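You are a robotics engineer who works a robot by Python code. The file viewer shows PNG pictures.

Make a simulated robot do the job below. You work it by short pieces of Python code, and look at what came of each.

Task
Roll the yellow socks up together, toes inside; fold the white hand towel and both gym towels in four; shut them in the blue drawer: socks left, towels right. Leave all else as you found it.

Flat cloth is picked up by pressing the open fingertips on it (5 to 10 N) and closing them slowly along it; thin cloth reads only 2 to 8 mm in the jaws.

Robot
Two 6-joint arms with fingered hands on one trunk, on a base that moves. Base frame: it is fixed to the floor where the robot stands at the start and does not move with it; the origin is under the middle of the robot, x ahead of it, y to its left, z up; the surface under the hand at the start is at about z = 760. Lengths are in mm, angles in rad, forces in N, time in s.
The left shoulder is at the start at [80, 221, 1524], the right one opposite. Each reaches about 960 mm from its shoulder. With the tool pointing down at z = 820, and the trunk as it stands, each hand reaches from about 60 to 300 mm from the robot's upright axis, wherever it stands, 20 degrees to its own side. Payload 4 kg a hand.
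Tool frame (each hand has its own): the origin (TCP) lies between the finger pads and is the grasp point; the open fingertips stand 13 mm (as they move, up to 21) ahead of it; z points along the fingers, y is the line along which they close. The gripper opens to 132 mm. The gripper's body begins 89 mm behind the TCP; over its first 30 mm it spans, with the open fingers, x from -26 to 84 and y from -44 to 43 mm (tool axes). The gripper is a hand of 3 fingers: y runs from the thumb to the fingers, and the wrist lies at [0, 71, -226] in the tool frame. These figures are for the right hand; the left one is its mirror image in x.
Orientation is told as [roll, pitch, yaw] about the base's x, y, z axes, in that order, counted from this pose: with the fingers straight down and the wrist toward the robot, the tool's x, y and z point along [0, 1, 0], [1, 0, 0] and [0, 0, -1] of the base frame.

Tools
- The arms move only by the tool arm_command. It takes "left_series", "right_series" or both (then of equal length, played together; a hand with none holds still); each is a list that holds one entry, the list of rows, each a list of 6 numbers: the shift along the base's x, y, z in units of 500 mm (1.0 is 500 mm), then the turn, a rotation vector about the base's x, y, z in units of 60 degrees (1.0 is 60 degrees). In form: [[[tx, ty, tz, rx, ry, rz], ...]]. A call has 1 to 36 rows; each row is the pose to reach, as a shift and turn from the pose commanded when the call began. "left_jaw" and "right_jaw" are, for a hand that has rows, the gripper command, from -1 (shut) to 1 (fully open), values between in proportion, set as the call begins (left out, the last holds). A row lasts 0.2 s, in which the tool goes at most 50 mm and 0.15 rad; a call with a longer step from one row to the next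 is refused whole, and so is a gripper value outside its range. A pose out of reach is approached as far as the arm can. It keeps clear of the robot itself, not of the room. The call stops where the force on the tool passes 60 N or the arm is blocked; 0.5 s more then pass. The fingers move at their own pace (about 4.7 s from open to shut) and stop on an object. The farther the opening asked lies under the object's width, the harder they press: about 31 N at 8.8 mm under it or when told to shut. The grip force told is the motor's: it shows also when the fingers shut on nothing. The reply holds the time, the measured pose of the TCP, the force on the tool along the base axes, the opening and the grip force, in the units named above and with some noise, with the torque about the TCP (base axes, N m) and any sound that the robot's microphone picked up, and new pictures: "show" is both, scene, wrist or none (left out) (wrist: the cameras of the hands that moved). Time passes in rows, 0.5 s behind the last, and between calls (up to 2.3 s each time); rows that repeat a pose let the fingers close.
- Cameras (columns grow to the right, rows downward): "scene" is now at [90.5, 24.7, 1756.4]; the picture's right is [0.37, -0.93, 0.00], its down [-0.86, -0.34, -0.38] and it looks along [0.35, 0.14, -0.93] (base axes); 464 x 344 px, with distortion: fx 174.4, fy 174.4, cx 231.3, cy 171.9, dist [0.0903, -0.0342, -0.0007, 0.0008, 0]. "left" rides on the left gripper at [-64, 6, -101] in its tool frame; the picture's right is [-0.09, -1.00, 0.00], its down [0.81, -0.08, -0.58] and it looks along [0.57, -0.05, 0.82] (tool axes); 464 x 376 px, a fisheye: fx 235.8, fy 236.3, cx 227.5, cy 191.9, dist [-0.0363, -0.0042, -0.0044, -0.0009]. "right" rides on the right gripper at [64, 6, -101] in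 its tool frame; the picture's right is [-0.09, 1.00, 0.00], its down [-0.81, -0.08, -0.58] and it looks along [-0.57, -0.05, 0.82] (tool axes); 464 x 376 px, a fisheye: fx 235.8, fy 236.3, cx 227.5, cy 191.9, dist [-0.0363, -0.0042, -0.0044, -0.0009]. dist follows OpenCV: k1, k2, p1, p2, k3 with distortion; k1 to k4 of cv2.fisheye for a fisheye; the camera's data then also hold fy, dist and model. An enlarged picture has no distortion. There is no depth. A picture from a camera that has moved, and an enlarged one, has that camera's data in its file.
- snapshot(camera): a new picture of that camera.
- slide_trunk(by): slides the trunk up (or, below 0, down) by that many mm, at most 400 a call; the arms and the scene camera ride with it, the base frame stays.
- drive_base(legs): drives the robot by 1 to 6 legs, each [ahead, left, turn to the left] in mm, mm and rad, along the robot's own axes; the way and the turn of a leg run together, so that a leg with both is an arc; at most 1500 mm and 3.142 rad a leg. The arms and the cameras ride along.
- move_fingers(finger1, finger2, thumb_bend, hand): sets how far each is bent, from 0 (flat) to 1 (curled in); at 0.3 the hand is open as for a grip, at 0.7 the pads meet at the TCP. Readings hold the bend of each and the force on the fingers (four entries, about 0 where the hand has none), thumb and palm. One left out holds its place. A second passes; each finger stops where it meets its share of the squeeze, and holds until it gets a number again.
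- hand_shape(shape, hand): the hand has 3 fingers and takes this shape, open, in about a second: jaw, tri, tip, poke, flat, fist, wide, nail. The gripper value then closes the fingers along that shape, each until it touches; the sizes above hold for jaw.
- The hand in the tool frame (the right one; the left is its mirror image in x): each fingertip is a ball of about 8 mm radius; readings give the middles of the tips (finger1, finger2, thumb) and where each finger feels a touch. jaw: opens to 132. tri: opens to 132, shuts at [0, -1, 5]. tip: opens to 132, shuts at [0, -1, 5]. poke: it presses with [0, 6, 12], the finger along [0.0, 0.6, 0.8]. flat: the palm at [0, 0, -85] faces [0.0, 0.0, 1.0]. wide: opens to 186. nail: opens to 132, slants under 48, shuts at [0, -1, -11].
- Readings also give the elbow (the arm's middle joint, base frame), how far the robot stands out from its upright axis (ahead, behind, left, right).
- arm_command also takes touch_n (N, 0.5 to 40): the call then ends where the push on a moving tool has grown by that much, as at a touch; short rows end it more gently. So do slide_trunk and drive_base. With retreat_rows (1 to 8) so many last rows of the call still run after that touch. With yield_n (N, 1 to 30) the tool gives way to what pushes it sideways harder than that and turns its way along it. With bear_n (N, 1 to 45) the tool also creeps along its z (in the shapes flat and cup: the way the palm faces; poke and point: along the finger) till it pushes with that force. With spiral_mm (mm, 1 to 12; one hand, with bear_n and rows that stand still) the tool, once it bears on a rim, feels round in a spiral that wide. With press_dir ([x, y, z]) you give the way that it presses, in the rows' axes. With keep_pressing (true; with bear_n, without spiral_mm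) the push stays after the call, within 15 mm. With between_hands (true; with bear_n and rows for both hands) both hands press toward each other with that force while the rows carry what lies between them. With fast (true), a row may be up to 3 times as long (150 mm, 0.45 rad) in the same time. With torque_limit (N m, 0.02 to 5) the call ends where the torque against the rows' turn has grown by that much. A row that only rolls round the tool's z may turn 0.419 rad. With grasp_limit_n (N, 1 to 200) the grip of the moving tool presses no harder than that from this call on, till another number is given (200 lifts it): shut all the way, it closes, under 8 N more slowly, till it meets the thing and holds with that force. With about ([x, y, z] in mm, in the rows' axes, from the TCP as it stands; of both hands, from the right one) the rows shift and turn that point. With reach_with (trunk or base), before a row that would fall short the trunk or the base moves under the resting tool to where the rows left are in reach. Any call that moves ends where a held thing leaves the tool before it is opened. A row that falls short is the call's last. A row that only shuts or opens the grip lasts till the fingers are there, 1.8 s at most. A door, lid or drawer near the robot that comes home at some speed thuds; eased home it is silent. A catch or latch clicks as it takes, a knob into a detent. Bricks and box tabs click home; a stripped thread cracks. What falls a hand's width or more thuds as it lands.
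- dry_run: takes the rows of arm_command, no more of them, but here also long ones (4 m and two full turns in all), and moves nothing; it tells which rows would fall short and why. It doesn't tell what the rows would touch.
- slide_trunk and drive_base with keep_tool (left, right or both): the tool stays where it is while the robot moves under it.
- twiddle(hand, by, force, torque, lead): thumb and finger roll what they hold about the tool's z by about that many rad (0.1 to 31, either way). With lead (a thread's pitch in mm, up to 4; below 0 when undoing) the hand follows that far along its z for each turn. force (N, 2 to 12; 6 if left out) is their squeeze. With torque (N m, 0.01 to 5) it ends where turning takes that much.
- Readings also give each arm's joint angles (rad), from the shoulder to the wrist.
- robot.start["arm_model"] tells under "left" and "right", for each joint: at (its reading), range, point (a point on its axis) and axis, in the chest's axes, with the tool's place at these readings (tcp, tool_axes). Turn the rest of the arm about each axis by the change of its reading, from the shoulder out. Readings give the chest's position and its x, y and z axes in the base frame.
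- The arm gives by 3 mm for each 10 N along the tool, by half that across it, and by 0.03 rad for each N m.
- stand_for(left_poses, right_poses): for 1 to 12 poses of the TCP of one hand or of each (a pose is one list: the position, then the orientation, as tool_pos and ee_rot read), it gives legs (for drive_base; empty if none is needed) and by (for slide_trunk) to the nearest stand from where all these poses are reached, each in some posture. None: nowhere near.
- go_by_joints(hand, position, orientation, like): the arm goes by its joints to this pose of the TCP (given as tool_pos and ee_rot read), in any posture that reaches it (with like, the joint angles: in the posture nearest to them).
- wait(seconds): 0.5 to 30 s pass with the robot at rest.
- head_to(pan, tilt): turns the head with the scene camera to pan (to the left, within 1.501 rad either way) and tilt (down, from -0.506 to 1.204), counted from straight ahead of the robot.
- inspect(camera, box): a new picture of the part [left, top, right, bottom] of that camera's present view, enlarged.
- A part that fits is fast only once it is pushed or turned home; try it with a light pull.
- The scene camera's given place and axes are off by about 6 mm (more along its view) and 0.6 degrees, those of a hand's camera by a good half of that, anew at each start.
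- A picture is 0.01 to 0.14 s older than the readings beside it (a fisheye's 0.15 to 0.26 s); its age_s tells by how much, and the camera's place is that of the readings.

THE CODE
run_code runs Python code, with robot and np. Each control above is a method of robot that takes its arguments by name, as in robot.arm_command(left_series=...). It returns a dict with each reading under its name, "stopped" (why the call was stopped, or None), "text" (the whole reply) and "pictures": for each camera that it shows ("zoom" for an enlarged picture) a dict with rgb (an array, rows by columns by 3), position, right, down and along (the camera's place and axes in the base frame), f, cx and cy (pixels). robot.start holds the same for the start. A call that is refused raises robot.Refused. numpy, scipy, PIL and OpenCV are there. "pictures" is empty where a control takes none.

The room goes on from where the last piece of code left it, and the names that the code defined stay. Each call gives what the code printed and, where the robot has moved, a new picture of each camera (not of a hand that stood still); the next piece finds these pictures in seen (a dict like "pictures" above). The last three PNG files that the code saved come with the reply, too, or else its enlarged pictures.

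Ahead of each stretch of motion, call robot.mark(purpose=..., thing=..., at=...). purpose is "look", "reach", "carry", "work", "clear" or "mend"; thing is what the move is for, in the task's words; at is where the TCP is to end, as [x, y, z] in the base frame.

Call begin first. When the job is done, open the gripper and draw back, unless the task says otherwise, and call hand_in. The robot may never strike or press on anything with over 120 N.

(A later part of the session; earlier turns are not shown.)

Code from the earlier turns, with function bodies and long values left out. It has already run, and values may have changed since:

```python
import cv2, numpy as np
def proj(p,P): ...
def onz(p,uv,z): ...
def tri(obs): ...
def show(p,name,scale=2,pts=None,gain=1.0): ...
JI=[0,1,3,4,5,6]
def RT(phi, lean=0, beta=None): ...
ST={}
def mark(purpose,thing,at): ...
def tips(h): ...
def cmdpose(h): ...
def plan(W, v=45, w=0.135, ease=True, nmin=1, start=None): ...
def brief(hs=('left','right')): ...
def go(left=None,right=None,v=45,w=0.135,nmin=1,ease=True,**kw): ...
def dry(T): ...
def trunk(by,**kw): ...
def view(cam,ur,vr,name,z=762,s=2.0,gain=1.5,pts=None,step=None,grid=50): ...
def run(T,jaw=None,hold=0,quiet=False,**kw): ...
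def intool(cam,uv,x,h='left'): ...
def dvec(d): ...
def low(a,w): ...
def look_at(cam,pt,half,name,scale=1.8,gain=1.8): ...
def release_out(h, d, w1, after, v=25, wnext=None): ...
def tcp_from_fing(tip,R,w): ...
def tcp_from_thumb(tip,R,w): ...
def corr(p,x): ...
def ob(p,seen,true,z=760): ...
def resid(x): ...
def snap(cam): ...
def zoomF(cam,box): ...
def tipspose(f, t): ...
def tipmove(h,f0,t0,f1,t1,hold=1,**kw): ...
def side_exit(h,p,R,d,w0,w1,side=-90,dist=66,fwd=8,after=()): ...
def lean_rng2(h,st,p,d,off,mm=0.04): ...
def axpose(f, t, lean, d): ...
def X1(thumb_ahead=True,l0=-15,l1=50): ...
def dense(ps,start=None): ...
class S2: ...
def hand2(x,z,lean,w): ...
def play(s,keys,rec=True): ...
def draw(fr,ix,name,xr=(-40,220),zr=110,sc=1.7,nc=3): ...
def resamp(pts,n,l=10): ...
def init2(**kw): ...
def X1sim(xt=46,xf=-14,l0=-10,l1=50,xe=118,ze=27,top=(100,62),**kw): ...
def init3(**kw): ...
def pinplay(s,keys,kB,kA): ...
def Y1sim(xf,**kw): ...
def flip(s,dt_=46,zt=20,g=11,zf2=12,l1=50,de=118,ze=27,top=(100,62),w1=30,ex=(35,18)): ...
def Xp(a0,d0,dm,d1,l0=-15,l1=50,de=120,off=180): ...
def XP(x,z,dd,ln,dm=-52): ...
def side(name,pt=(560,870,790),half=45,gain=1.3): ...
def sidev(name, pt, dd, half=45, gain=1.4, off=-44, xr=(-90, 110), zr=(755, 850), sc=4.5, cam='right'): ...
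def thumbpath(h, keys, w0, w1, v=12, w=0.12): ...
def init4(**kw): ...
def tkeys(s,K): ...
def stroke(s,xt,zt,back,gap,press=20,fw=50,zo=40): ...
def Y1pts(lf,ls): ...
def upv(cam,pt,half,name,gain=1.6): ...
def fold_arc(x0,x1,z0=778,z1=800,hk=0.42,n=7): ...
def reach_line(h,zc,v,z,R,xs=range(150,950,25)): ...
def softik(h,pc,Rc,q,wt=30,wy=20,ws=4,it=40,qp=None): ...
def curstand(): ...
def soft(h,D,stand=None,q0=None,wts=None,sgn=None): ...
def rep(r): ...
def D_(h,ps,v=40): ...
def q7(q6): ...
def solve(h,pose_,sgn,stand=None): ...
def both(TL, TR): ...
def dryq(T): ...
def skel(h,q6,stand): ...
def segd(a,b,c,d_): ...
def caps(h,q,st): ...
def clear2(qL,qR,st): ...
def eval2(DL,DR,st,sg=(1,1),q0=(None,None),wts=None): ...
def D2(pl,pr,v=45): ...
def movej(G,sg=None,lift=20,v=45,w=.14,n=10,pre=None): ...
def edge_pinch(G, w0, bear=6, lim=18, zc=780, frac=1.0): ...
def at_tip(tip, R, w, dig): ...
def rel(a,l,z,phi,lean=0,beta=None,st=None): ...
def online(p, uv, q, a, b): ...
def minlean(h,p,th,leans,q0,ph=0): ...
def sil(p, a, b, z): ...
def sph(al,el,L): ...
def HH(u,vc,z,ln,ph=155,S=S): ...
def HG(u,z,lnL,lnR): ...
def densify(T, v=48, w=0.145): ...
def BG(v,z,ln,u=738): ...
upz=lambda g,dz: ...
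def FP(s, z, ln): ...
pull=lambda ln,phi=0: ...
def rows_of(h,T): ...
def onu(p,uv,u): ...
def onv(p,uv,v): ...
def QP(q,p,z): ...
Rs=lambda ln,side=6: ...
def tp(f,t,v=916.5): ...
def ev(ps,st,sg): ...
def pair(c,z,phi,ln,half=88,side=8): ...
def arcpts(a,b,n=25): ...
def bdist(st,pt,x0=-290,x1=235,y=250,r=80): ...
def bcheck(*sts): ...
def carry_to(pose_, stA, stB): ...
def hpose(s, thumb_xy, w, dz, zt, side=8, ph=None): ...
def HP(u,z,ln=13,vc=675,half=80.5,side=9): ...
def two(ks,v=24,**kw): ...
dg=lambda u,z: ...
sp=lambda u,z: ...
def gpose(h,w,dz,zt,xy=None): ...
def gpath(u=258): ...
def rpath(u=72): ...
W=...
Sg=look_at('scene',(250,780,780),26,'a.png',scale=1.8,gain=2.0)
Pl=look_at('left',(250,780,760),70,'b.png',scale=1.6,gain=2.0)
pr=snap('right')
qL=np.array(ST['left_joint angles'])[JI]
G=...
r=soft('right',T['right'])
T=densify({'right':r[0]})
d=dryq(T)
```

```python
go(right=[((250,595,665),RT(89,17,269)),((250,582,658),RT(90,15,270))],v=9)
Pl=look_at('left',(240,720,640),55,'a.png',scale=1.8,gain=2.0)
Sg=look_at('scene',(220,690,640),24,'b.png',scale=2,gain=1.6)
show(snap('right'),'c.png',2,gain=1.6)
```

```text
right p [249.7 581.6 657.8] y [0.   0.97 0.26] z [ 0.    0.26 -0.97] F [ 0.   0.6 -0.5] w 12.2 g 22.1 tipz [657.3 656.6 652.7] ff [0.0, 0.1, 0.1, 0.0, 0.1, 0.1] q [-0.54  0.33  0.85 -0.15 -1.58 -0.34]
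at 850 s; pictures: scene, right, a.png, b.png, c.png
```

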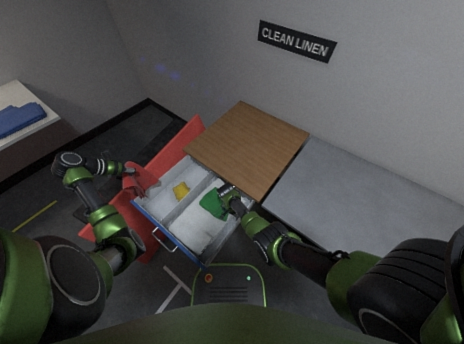

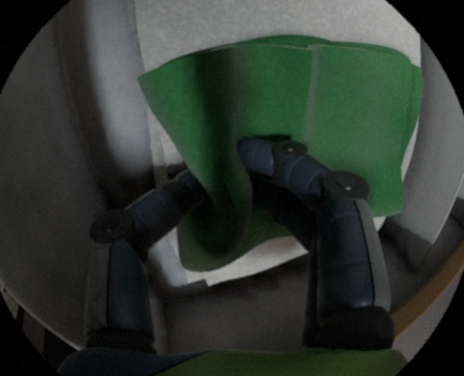

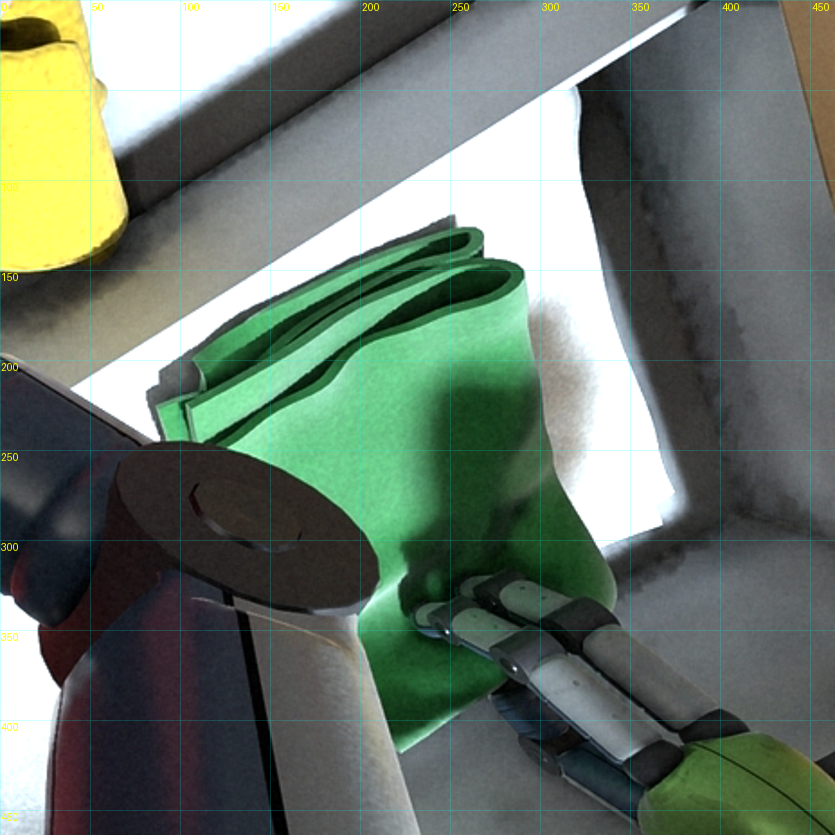

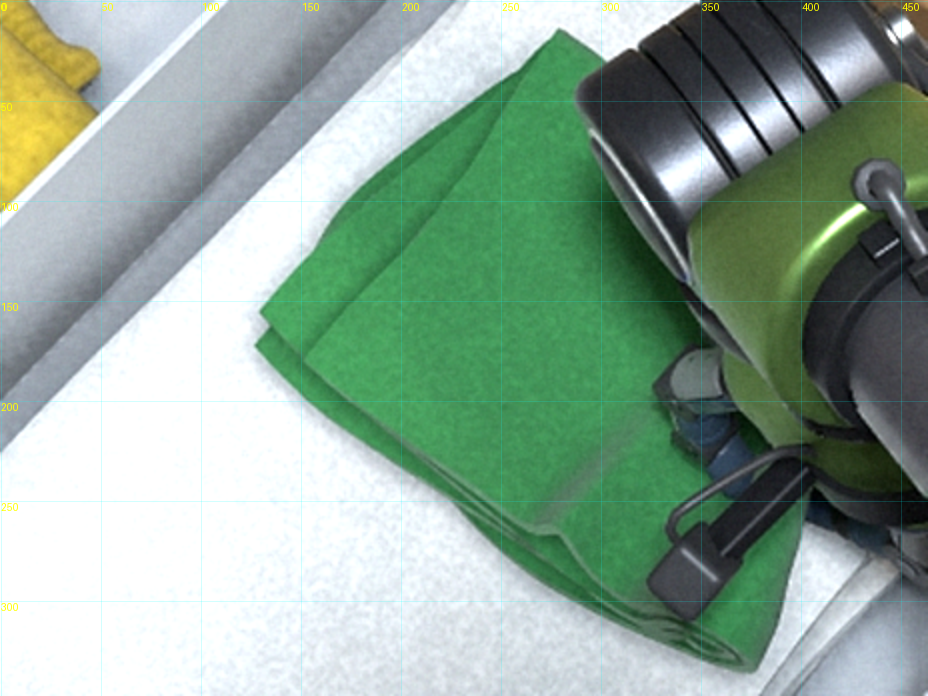

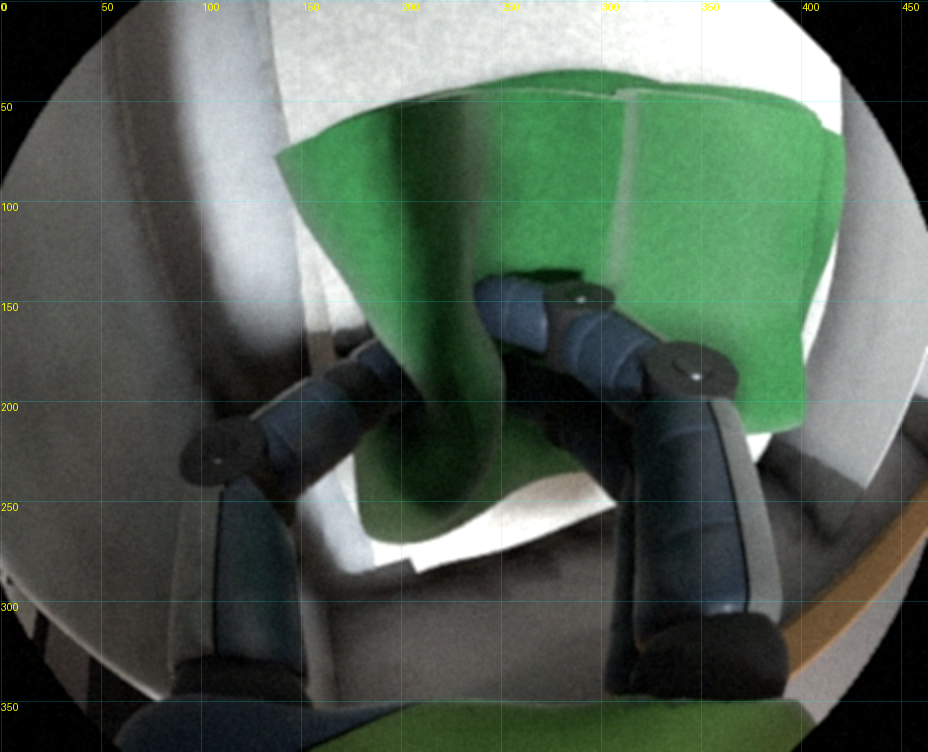

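```python
import inspect as _ins
brief(); print(curstand())
show(snap('scene'),'s.png',2.2,gain=1.3)
view('scene',(-100,460),(460,900),'a.png',z=635,s=1.7,gain=1.3)
show(snap('right'),'r.png',2,gain=1.6)
print(tips('right'))
```

```text
left p [  17.  1004.1  926.1] y [-0.79  0.62 -0.04] z [ 0.23  0.24 -0.94] F [-1.  -0.4 -1.6] w 11.1 g 22.2 tipz [923.9 916.9 924.8] ff [0.0, 0.0, 0.0, 0.0, 0.0, 0.0] q [ 0.71  0.33  1.58  0.84 -1.88  1.27]
  right p [249.7 581.6 657.8] y [0.   0.97 0.26] z [ 0.    0.26 -0.97] F [ 0.   0.6 -0.5] w 12.2 g 22.1 tipz [657.3 656.6 652.7] ff [0.0, 0.1, 0.1, 0.0, 0.1, 0.1] q [-0.54  0.33  0.85 -0.15 -1.58 -0.34]
(np.float64(-114.08162380583823), np.float64(289.8939687365421), np.float64(38.01403389453216), np.float64(1404.7000000000003))
[[237.79 594.66 657.27]
 [261.09 595.21 656.6 ]
 [249.45 570.49 652.71]]
at 850 s; pictures: s.png, a.png, r.png
```

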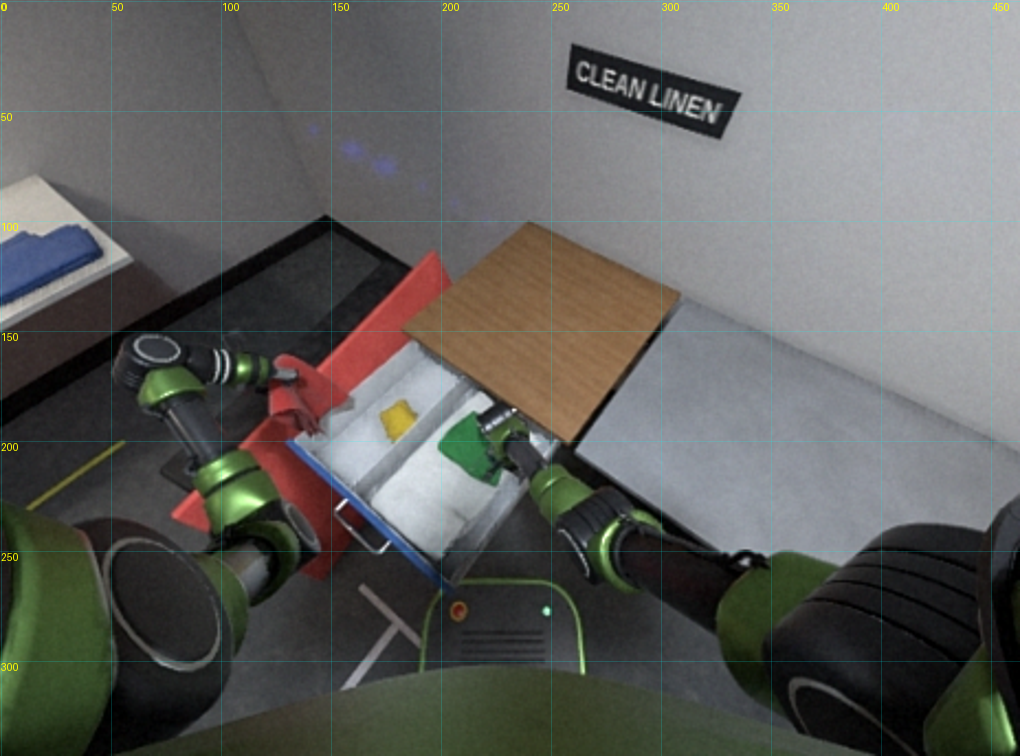

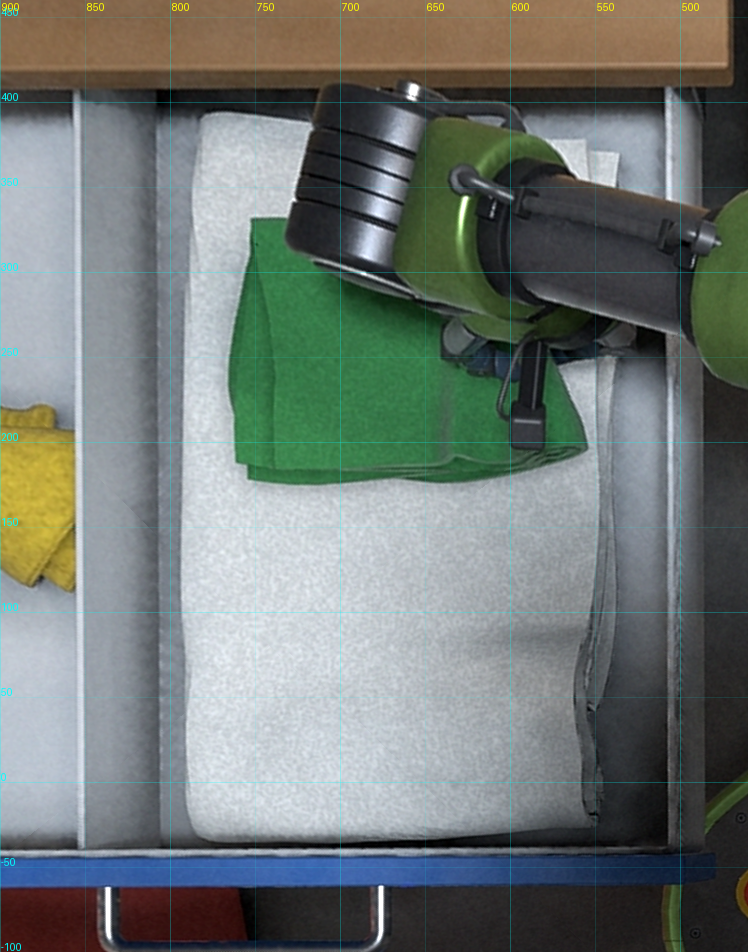

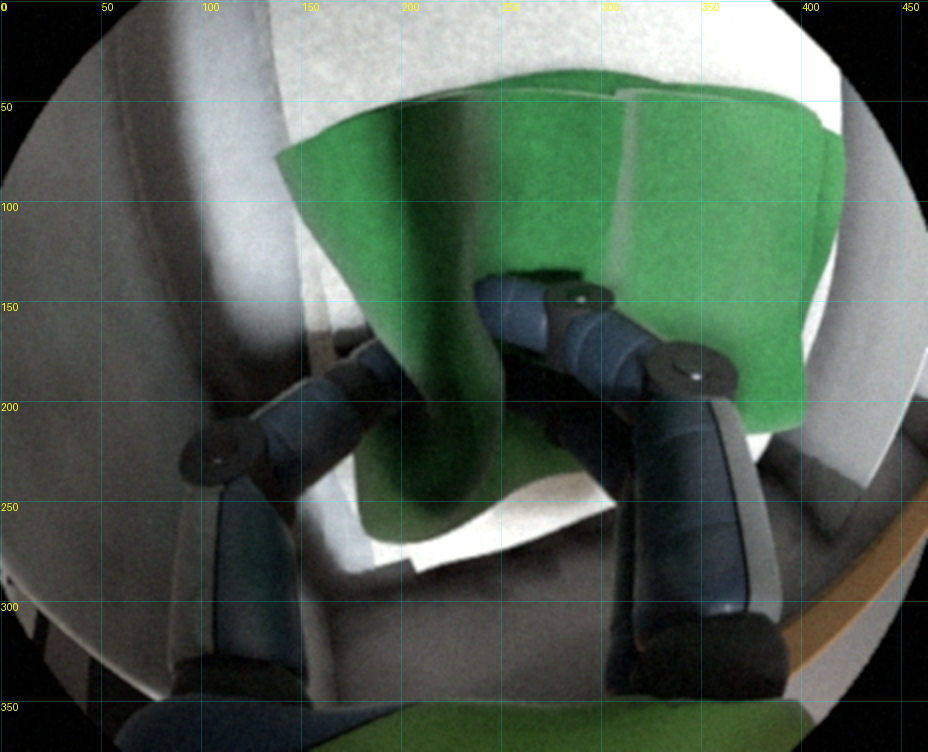

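```python
mark('clear','green gym towel',(250,577,660))
R1=RT(90,10,270)
T=plan({'right':[((250,577,660),R1)]},v=2,w=.02,nmin=7)
print(len(T['right']),dryq(T))
r=run(T,jaw={'right':62},hold=1)
view('scene',(-100,460),(460,900),'a.png',z=635,s=1.7,gain=1.3)
show(snap('right'),'r.png',2,gain=1.6)
```

```text
7 ['every row is in reach']
  right p [249.8 576.3 658.9] y [0.   0.98 0.18] z [ 0.01  0.18 -0.98] F [-0.2  0.  -0.4] w 62.6 g 0.1 tipz [661.1 661.3 648.4] ff [0.1, 0.0, 0.1, 0.1, 0.0, 0.0] q [-0.55  0.39  0.75 -0.18 -1.63 -0.32]
at 852 s; pictures: scene, right, a.png, r.png
```

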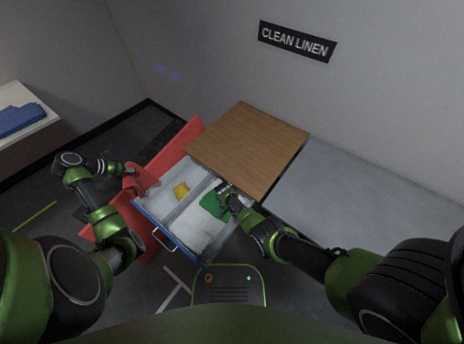

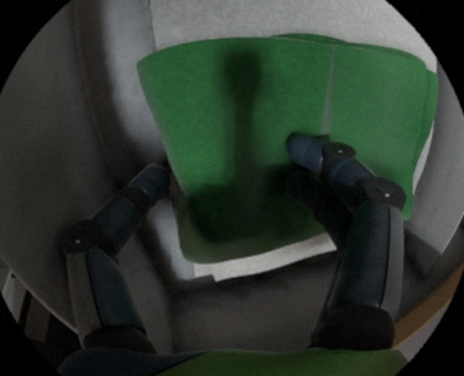

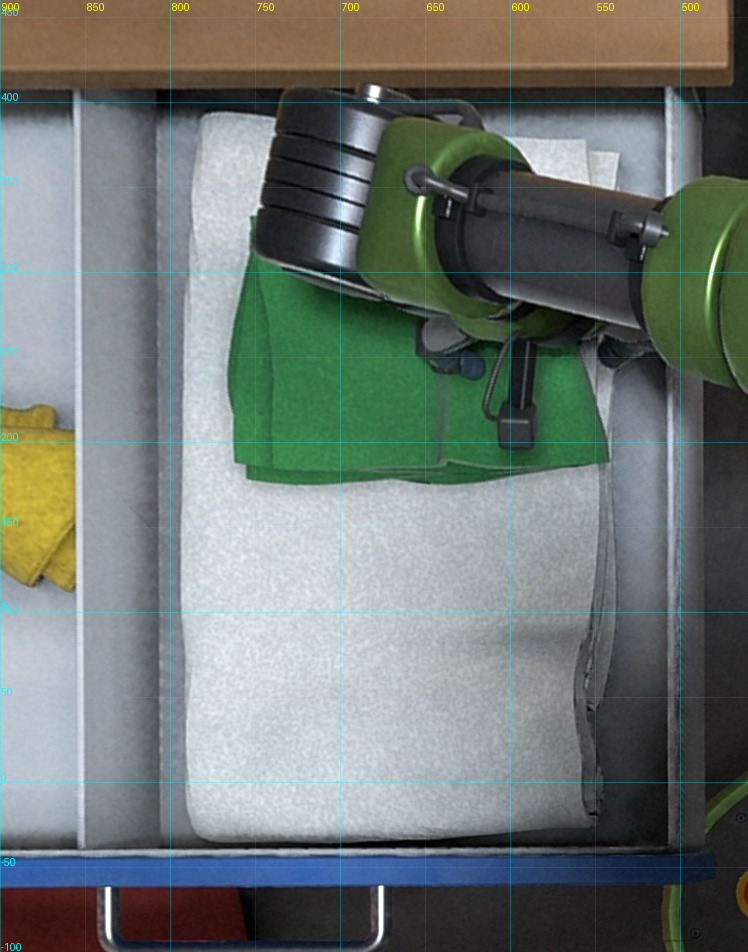

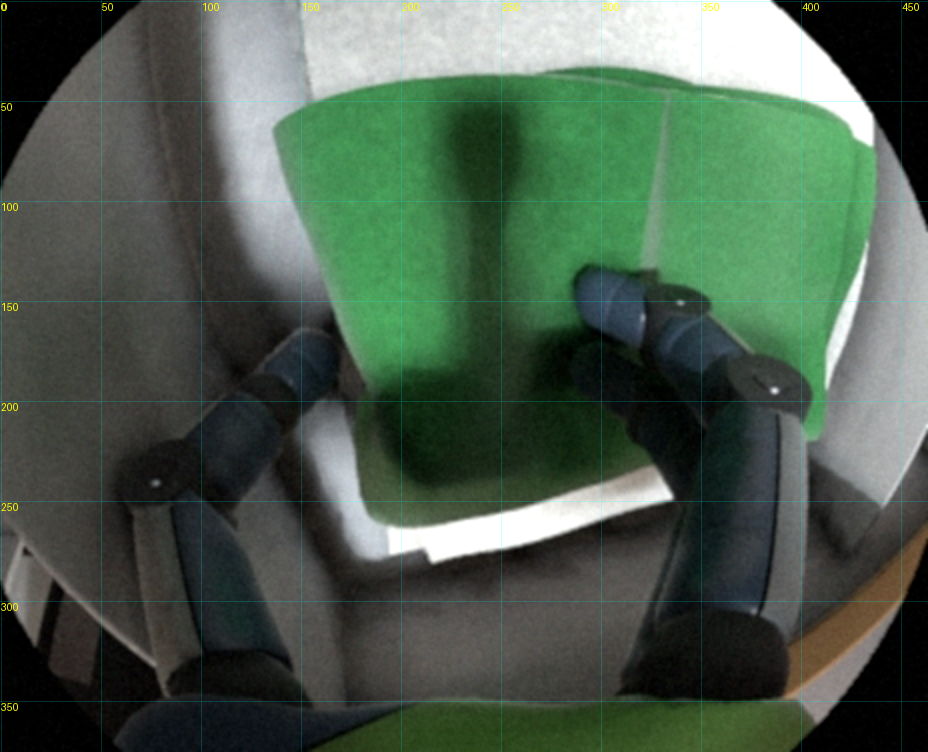

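```python
pR,RR=cmdpose('right'); pL,RL=cmdpose('left')
WR=[((250,578,740),RT(90,6,270)),((250,560,820),RT(88,0)),((240,400,890),RT(70,0)),((215,200,930),RT(50,0)),((190,90,950),RT(40,0))]
DR=plan({'right':WR},v=45,w=.13)['right']
WL=[((25,995,975),RT(135,4,90)),((55,880,990),RT(112,4,90)),((72,700,985),RT(96,4,90)),((72,575,950),RT(90,4,90)),((72,548,895),RT(90,4,90))]
DL=plan({'left':WL},v=30,w=.1)['left']
print(len(DL),len(DR))
DRp=DR+[DR[-1]]*max(0,len(DL)-len(DR))
rL,rR,dev,pe,c1,c2=eval2(DL,DRp,curstand(),q0=(ST['left_joint angles'],ST['right_joint angles']))
print(rep(rL));print(rep(rR));print(c1,c2)
print(np.round(rL[1]).T); print(np.round(rL[3][-1],2),np.round(rR[3][-1],2))
LAY=[((72,552,848),RT(90,4,90)),((72,600,795),RT(90,6,90)),((72,660,735),RT(90,8,90)),((72,720,680),RT(90,10,90)),((72,752,656),RT(90,12,90))]
DL2=plan({'left':LAY},start={'left':DL[-1]},v=20)['left']
q0=np.zeros(7); q0[JI]=rL[3][-1]
r2=soft('left',DL2,curstand(),q0=q0); print(rep(r2)); print(np.round(r2[1]).T); print(np.round(r2[3][[0,-1]],2))
for i in (0,len(DL2)//2,-1): print(np.round(r2[0][i][1][:,1],2),np.round(r2[0][i][1][:,2],2))
```

```text
23 16
start dev [ 1. -3.] max tilt 26 yaw 47 end [  8. -14.] perr 1.2 dq 0.23
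start dev [0. 0.] max tilt 72 yaw 69 end [ 49. -69.] perr 33.2 dq 0.50
142.27437931984275 55.785467980436614
[[  1.   4.   7.   9.  11.  13.  16.  18.  19.  21.  22.  22.  18.  18.  20.  23.  25.  26.  25.  23.  15.   5.   8.]
 [ -3.  -9. -15. -21. -26. -30. -33. -35. -37. -38. -38. -38. -42. -44. -46. -47. -46. -45. -43. -40. -34. -23. -14.]]
[-0.23 -0.35  2.26  0.75 -1.87  1.58] [ 1.73 -0.42  2.34  0.27 -1.92 -2.86]
start dev [  7. -13.] max tilt 7 yaw 13 end [ 0. -0.] perr 0.1 dq 0.20
[[  7.   6.   5.   5.   5.   6.   6.   6.   6.   6.   6.   5.   5.   4.   3.   2.   1.   0.]
 [-13. -11.  -9.  -9.  -9.  -9. -10. -10.  -9.  -9.  -9.  -8.  -7.  -6.  -5.  -3.  -0.  -0.]]
[[-0.23 -0.35  2.23  0.75 -1.87  1.55]
 [ 0.28  0.35  0.69  0.5  -1.81  0.55]]
[-0.22  0.98 -0.  ] [ 0.1   0.02 -0.99]
[-0.16  0.99 -0.04] [ 0.06 -0.03 -1.  ]
[-0.    0.98 -0.2 ] [ 0.   -0.2  -0.98]
at 852 s; pictures: none, as the robot has not moved
```

```python
st0=curstand()
for dz in (0,50,90):
  for uu in (72,120):
    st=(st0[0],st0[1],st0[2],st0[3]+dz)
    WL=[((25,995,955),RT(135,4,90)),((uu*.8,880,962),RT(112,4,90)),((uu,700,945),RT(96,4,90)),((uu*.5+36,590,915),RT(90,4,90)),((72,550,880),RT(90,4,90))]
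    DL=plan({'left':WL},v=30,w=.1)['left']
    rL=soft('left',DL,st,q0=ST['left_joint angles']); q0=np.zeros(7); q0[JI]=rL[3][-1]
    DL2=plan({'left':LAY},start={'left':DL[-1]},v=20)['left']; r2=soft('left',DL2,st,q0=q0)
    print(dz,uu,rep(rL),'|',rep(r2))
for W in ([((250,578,740),RT(90,6,270)),((255,560,800),RT(88,5,270)),((265,420,830),RT(75,10,255)),((250,200,840),RT(50,12,230)),((200,20,850),RT(20,12,200))],
          [((250,578,740),RT(90,6,270)),((270,555,810),RT(88,5,270)),((330,420,850),RT(75,10,255)),((350,250,860),RT(55,12,230)),((330,120,860),RT(38,12,200))]):
    DR=plan({'right':W},v=45,w=.13)['right']; rR=soft('right',DR); print(rep(rR),np.round(rR[3][-1],2))
```

```text
0 72 start dev [ 1. -3.] max tilt 20 yaw 39 end [  7. -12.] perr 0.8 dq 0.15 | start dev [  6. -11.] max tilt 6 yaw 11 end [ 0. -0.] perr 0.1 dq 0.21
0 120 start dev [ 1. -3.] max tilt 17 yaw 32 end [  7. -12.] perr 0.2 dq 0.11 | start dev [  6. -11.] max tilt 6 yaw 11 end [ 0. -0.] perr 0.1 dq 0.21
50 72 start dev [ 0. -0.] max tilt 16 yaw 30 end [ 4. -7.] perr 0.2 dq 0.12 | start dev [ 3. -6.] max tilt 6 yaw 6 end [ 6. -3.] perr 0.1 dq 0.25
50 120 start dev [ 0. -0.] max tilt 13 yaw 27 end [ 4. -7.] perr 0.2 dq 0.11 | start dev [ 3. -6.] max tilt 6 yaw 6 end [ 6. -3.] perr 0.1 dq 0.25
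90 72 start dev [ 0. -0.] max tilt 14 yaw 25 end [ 1. -2.] perr 0.2 dq 0.13 | start dev [ 1. -1.] max tilt 16 yaw 7 end [16. -7.] perr 0.4 dq 0.24
90 120 start dev [ 0. -0.] max tilt 11 yaw 22 end [ 1. -2.] perr 0.2 dq 0.11 | start dev [ 1. -1.] max tilt 16 yaw 7 end [16. -7.] perr 0.4 dq 0.24
start dev [0. 0.] max tilt 22 yaw 16 end [ 4. -9.] perr 1.0 dq 0.35 [ 1.51 -0.5   2.27 -0.43 -1.87 -1.48]
start dev [0. 0.] max tilt 22 yaw 14 end [11. -9.] perr 0.2 dq 0.33 [ 0.76 -0.46  2.26 -0.39 -1.87 -0.96]
at 852 s; pictures: none, as the robot has not moved
```

```python
WR=[((250,578,740),RT(90,6,270)),((255,560,800),RT(88,5,270)),((268,420,830),RT(75,10,255)),((255,230,845),RT(52,12,230)),((225,90,850),RT(30,12,210))]
DR=plan({'right':WR},v=42,w=.12)['right']
uu=120
WL=[((25,997,957),RT(137,4,90)),((uu*.8,880,964),RT(114,4,90)),((uu,700,947),RT(98,4,90)),((uu*.5+36,595,918),RT(92,4,90)),((72,556,884),RT(90,4,90))]
DL=plan({'left':WL},v=26,w=.09)['left']
n=max(len(DL),len(DR)); DRp=DR+[DR[-1]]*(n-len(DR))
rL,rR,dev,pe,c1,c2=eval2(DL,DRp,curstand(),q0=(ST['left_joint angles'],ST['right_joint angles']))
print(rep(rL));print(rep(rR));print(c1,c2)
T=densify({'left':rL[0],'right':rR[0]}); d=dryq(T); print(len(T['left']),d)
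if all('every row' in x for x in d) and c1>40:
    mark('carry','red gym towel',(72,556,884))
    r=run(T,hold=2)
    show(snap('scene'),'s.png',2.2,gain=1.3)
    view('scene',(-100,460),(440,900),'a.png',z=635,s=1.7,gain=1.3)
    show(snap('left'),'l.png',2,gain=1.6)
```

```text
start dev [ 1. -3.] max tilt 16 yaw 32 end [  8. -13.] perr 0.2 dq 0.11
start dev [0. 0.] max tilt 22 yaw 17 end [ 16. -17.] perr 1.2 dq 0.38
162.96495551427313 67.56353426244327
26 ["right hand would fall short: row 13, 14, 15, 16, 17, 18, 19, 20, 21, 22, 23, 24, 25, 26 (row 13: the arm would meet the robot's body; short by 39.0 mm and 0.122 rad; another posture of the arm reaches the last pose; with reach_with the robot looks for a place from which the rows are in reach)"]
at 852 s; pictures: scene
```

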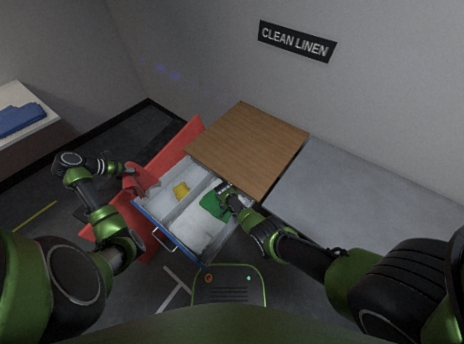

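```python
WR=[((250,578,740),RT(90,6,270)),((262,560,805),RT(88,6,260)),((320,460,875),RT(80,18,235)),((385,320,935),RT(68,32,215))]
DR=plan({'right':WR},v=42,w=.12)['right']
n=max(len(DL),len(DR)); DRp=DR+[DR[-1]]*(n-len(DR))
rR=soft('right',DR); rL=soft('left',DL)
_,_,dev,pe,c1,c2=eval2(DL,DRp,curstand(),q0=(ST['left_joint angles'],ST['right_joint angles']))
print(rep(rL));print(rep(rR),np.round(rR[3][-1],2));print(c1,c2)
T=densify({'left':rL[0],'right':rR[0]+[rR[0][-1]]*(n-len(DR))}); d=dryq(T); print(len(T['left']),d)
if all('every row' in x for x in d) and c1>40:
    mark('carry','red gym towel',(72,556,884))
    r=run(T,hold=2)
    show(snap('scene'),'s.png',2.2,gain=1.3)
    view('scene',(-100,460),(440,900),'a.png',z=635,s=1.7,gain=1.3)
    show(snap('left'),'l.png',2,gain=1.6)
```

```text
start dev [ 1. -3.] max tilt 16 yaw 32 end [  8. -13.] perr 0.2 dq 0.11
start dev [0. 0.] max tilt 21 yaw 13 end [21.  1.] perr 0.9 dq 0.33 [-0.2  -0.37  2.27 -0.71 -1.87 -0.37]
199.3432856409231 220.9783924368201
28 ['every row is in reach']
  note: ['left_mean force: [-0.31, -1.32, -1.19]', 'right_mean force: [-1.27, 1.33, -2.32]']
  left p [ 72.7 555.4 884.4] y [-0.23  0.97  0.  ] z [ 0.11  0.03 -0.99] F [-0.6 -1.1 -1.1] w 10.5 g 22.3 tipz [880.9 878.7 882.4] ff [0.0, 0.1, 0.1, 0.0, 0.0, 0.0] q [-0.21 -0.35  2.24  0.74 -1.86  1.53]
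  right p [385.1 319.2 934.4] y [0.15 0.91 0.4 ] z [ 0.71  0.19 -0.68] F [-1.   1.2 -2.6] w 62.6 g 0.1 tipz [938.9 954.1 916.4] ff [0.0, 0.1, 0.1, 0.1, 0.1, 0.0] q [-0.2  -0.37  2.27 -0.71 -1.87 -0.37]
at 859 s; pictures: scene, right, left, s.png, a.png, l.png
```

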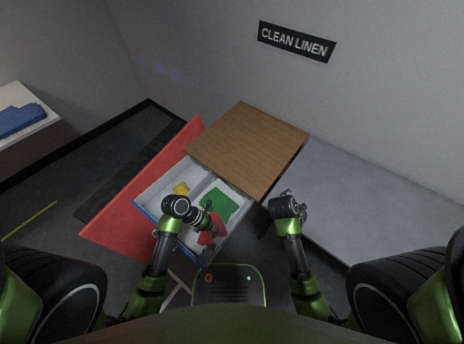

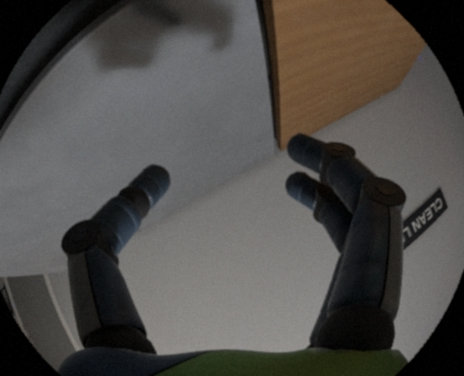

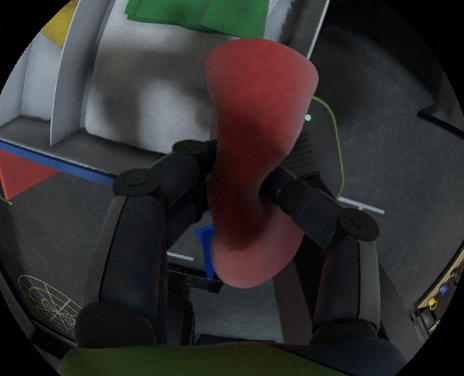

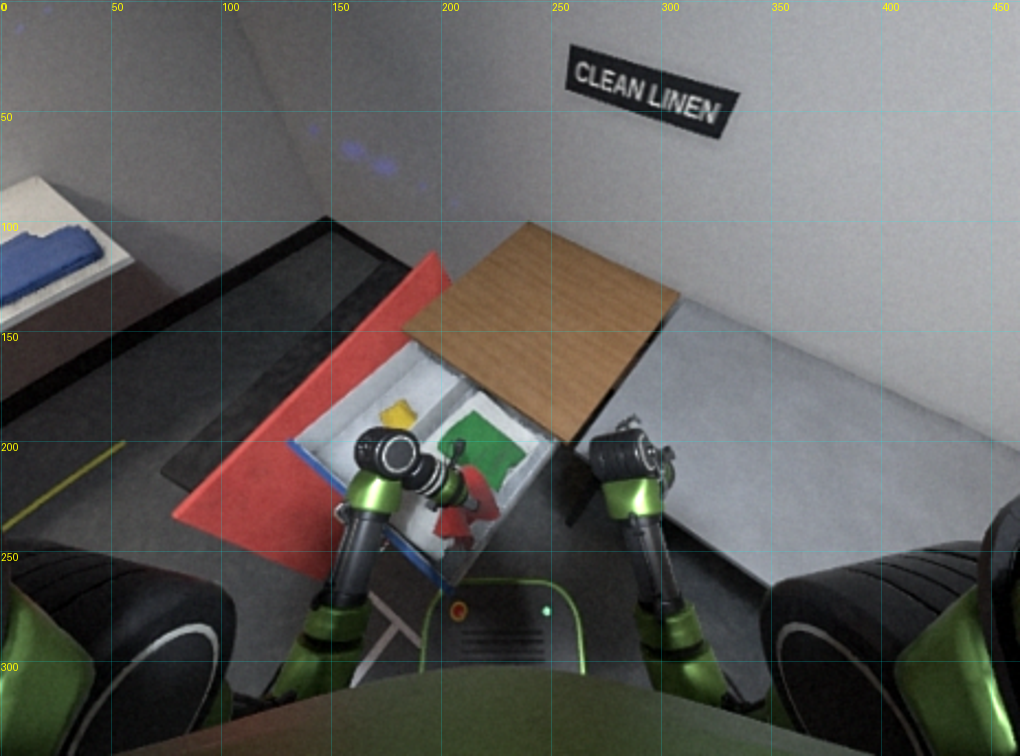

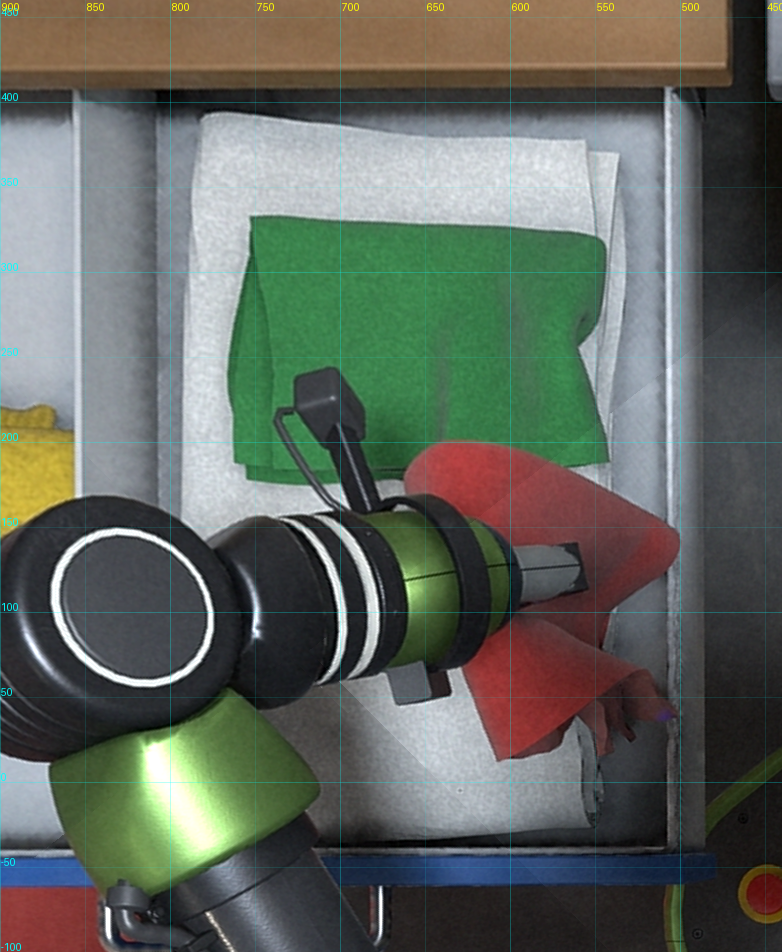

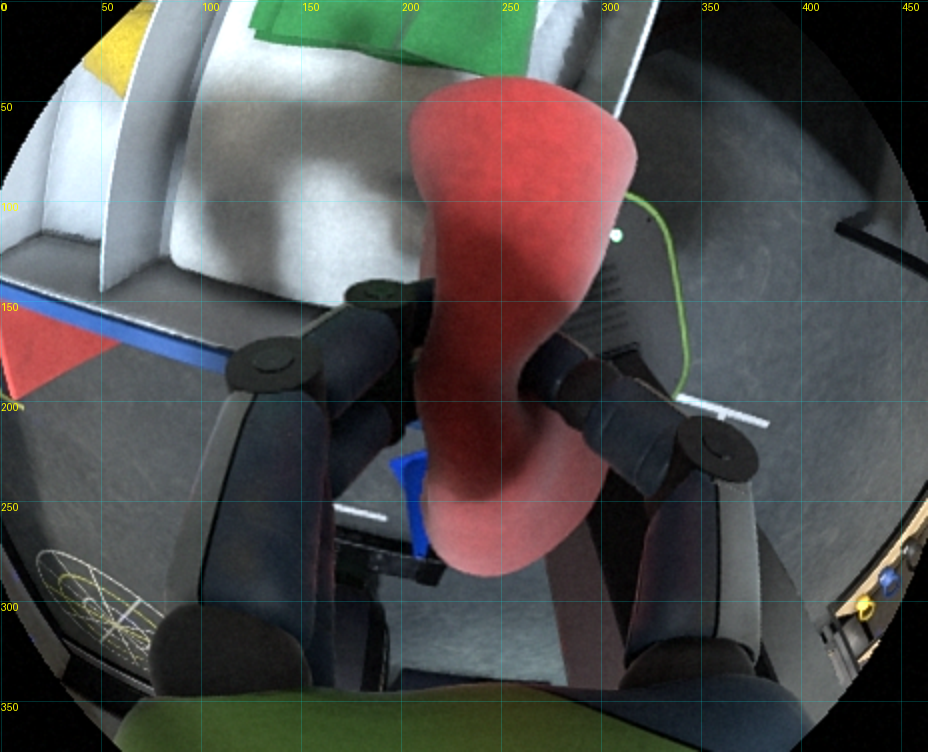

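```python
z=look_at('scene',(60,545,760),26,'z.png',2.2,1.5)
print(z['position'])
for zz in (660,700,740,880): print(zz,[np.round(proj(z,np.array([u,v,zz],float))) for u,v in ((0,540),(150,570))])
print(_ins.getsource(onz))
z2=look_at('right',(72,540,760),70,'z2.png',2,1.8)
```

```text
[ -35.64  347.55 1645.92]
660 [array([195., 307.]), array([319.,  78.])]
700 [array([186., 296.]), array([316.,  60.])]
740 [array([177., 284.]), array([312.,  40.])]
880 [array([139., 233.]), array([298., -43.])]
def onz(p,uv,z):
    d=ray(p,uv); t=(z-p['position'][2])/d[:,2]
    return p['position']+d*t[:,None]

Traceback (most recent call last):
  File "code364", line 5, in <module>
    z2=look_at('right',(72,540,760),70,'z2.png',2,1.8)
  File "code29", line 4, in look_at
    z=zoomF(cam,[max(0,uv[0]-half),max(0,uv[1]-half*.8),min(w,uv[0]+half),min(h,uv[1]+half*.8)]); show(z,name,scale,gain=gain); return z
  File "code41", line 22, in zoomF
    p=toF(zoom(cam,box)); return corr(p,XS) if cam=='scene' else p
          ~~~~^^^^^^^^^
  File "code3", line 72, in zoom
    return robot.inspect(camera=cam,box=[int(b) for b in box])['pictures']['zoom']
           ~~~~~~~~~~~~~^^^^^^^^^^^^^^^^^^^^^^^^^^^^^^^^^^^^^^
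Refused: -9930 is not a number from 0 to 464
at 859 s; pictures: z.png
```

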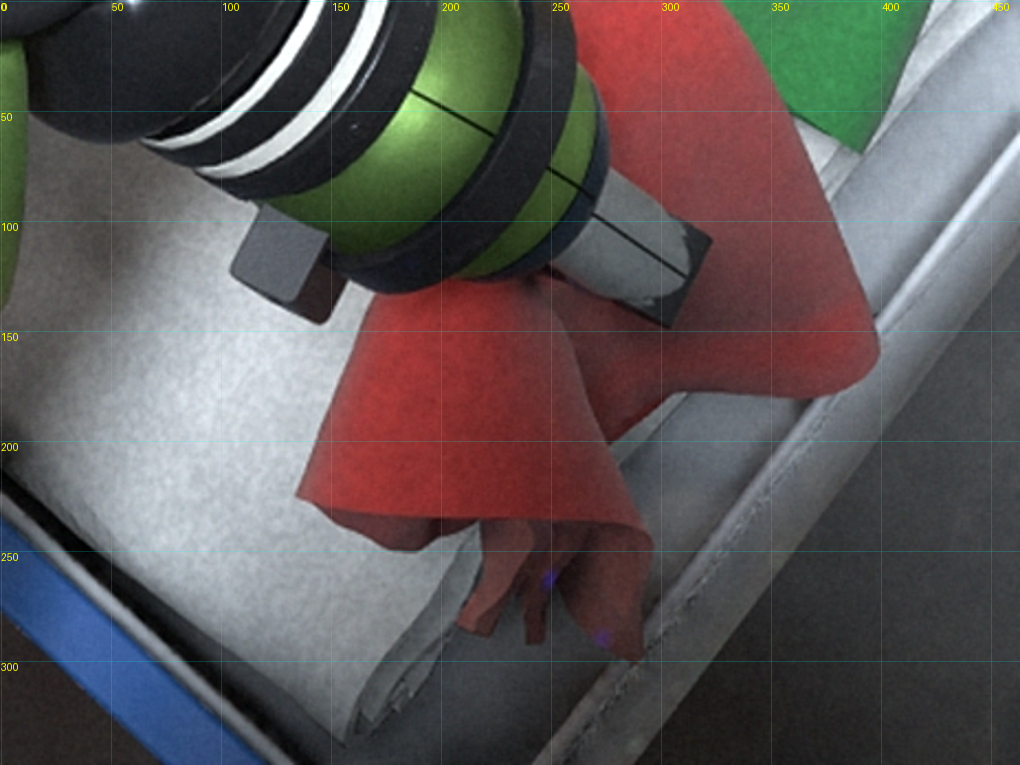

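```python
LAY=[((72,556,846),RT(90,4,90)),((73,602,797),RT(90,6,90)),((74,662,740),RT(90,8,90)),((75,708,694),RT(90,9,90))]
D=plan({'left':LAY},v=18)['left']; r=soft('left',D); print(rep(r))
T=densify({'left':r[0]}); d=dryq(T); print(len(T['left']),d)
if all('every row' in x for x in d):
    mark('carry','red gym towel',(75,744,657))
    r=run(T)
    view('scene',(-100,460),(440,900),'a.png',z=635,s=1.7,gain=1.3)
    look_at('scene',(70,620,660),30,'z.png',2.2,1.5)
    show(snap('left'),'l.png',2,gain=1.6)
```

```text
start dev [ 1. -2.] max tilt 6 yaw 10 end [ 4. -6.] perr 0.1 dq 0.10
16 ['every row is in reach']
  left p [ 75.  708.3 694.3] y [-0.1   0.99 -0.1 ] z [ 0.03 -0.09 -1.  ] F [-0.6 -2.1 -0.9] w 10.5 g 21.8 tipz [688.3 689.1 694.1] ff [0.0, 0.0, 0.1, 0.0, 0.1, 0.0] q [ 0.2   0.05  1.27  0.59 -1.87  0.82]
at 863 s; pictures: scene, left, a.png, z.png, l.png
```

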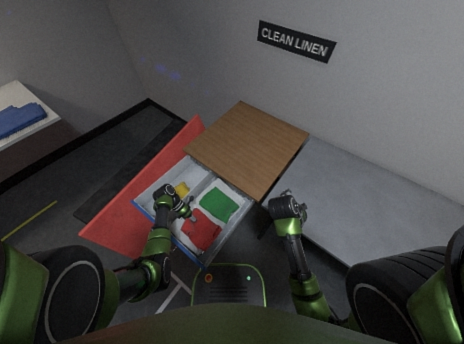

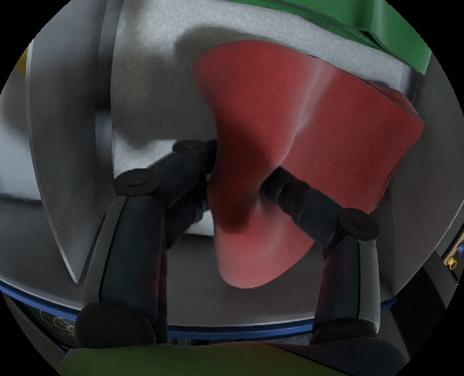

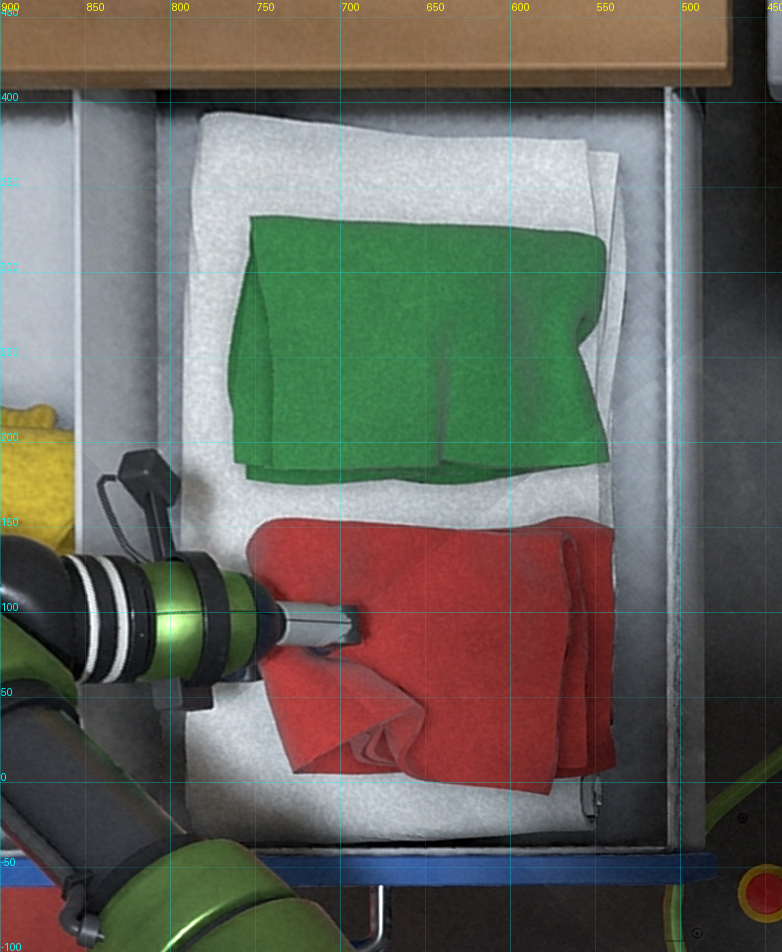

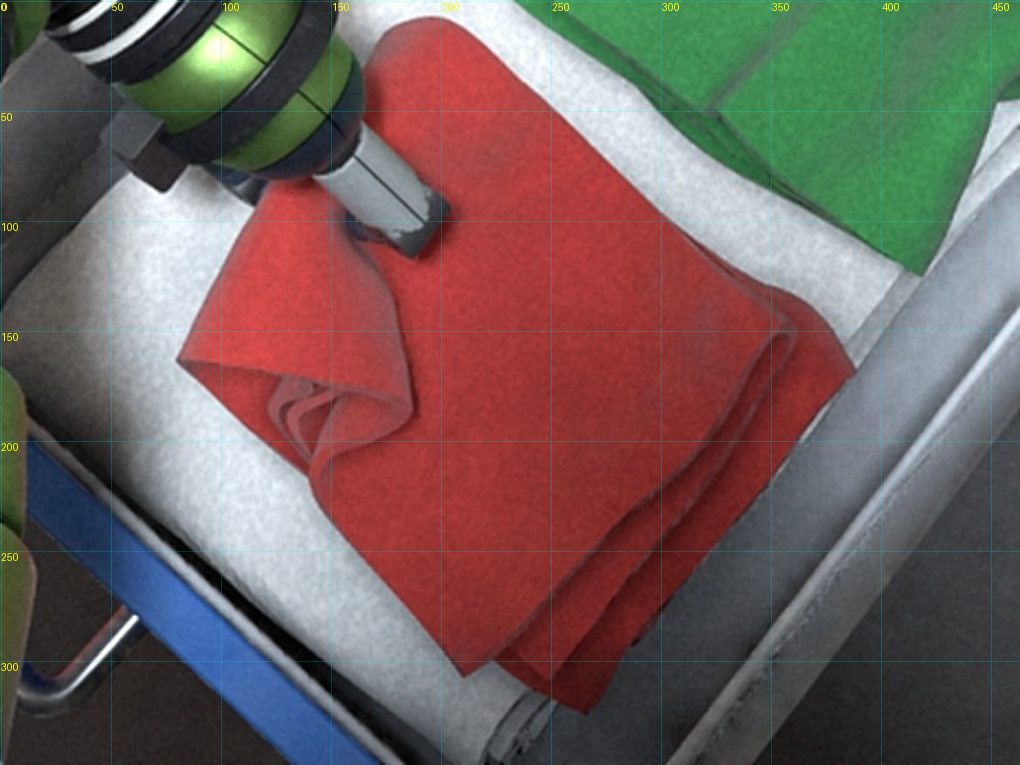

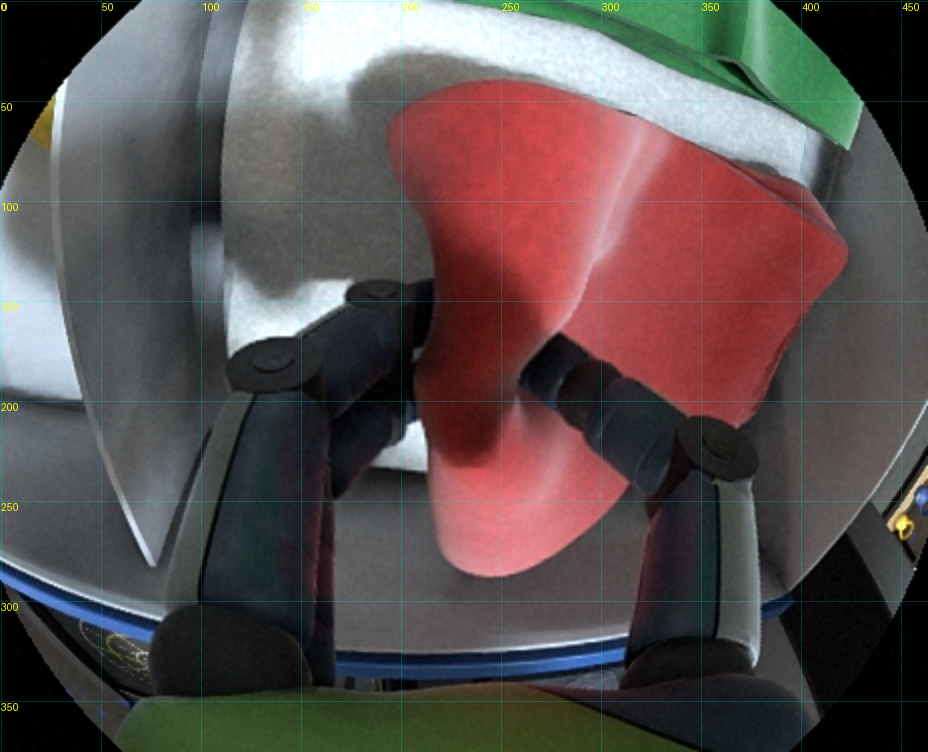

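```python
LAY=[((75,732,674),RT(90,9,90)),((75,751,657),RT(90,9,90))]
D=plan({'left':LAY},v=12)['left']; r=soft('left',D); print(rep(r))
T=densify({'left':r[0]}); d=dryq(T); print(len(T['left']),d)
if all('every row' in x for x in d):
    r=run(T)
    view('scene',(-100,460),(440,900),'a.png',z=635,s=1.7,gain=1.3)
    look_at('scene',(70,660,650),30,'z.png',2.2,1.5)
    show(snap('left'),'l.png',2,gain=1.6)
```

```text
start dev [ 0. -0.] max tilt 1 yaw 1 end [ 0. -0.] perr 0.0 dq 0.11
6 ['every row is in reach']
  left p [ 75.4 751.4 657.4] y [-0.01  0.99 -0.15] z [ 0.   -0.15 -0.99] F [-0.3 -2.8 -0.2] w 10.5 g 22.4 tipz [651.  652.2 658.4] ff [0.0, 0.0, 0.0, 0.0, 0.0, 0.1] q [ 0.26  0.29  0.82  0.49 -1.81  0.59]
at 865 s; pictures: scene, left, a.png, z.png, l.png
```

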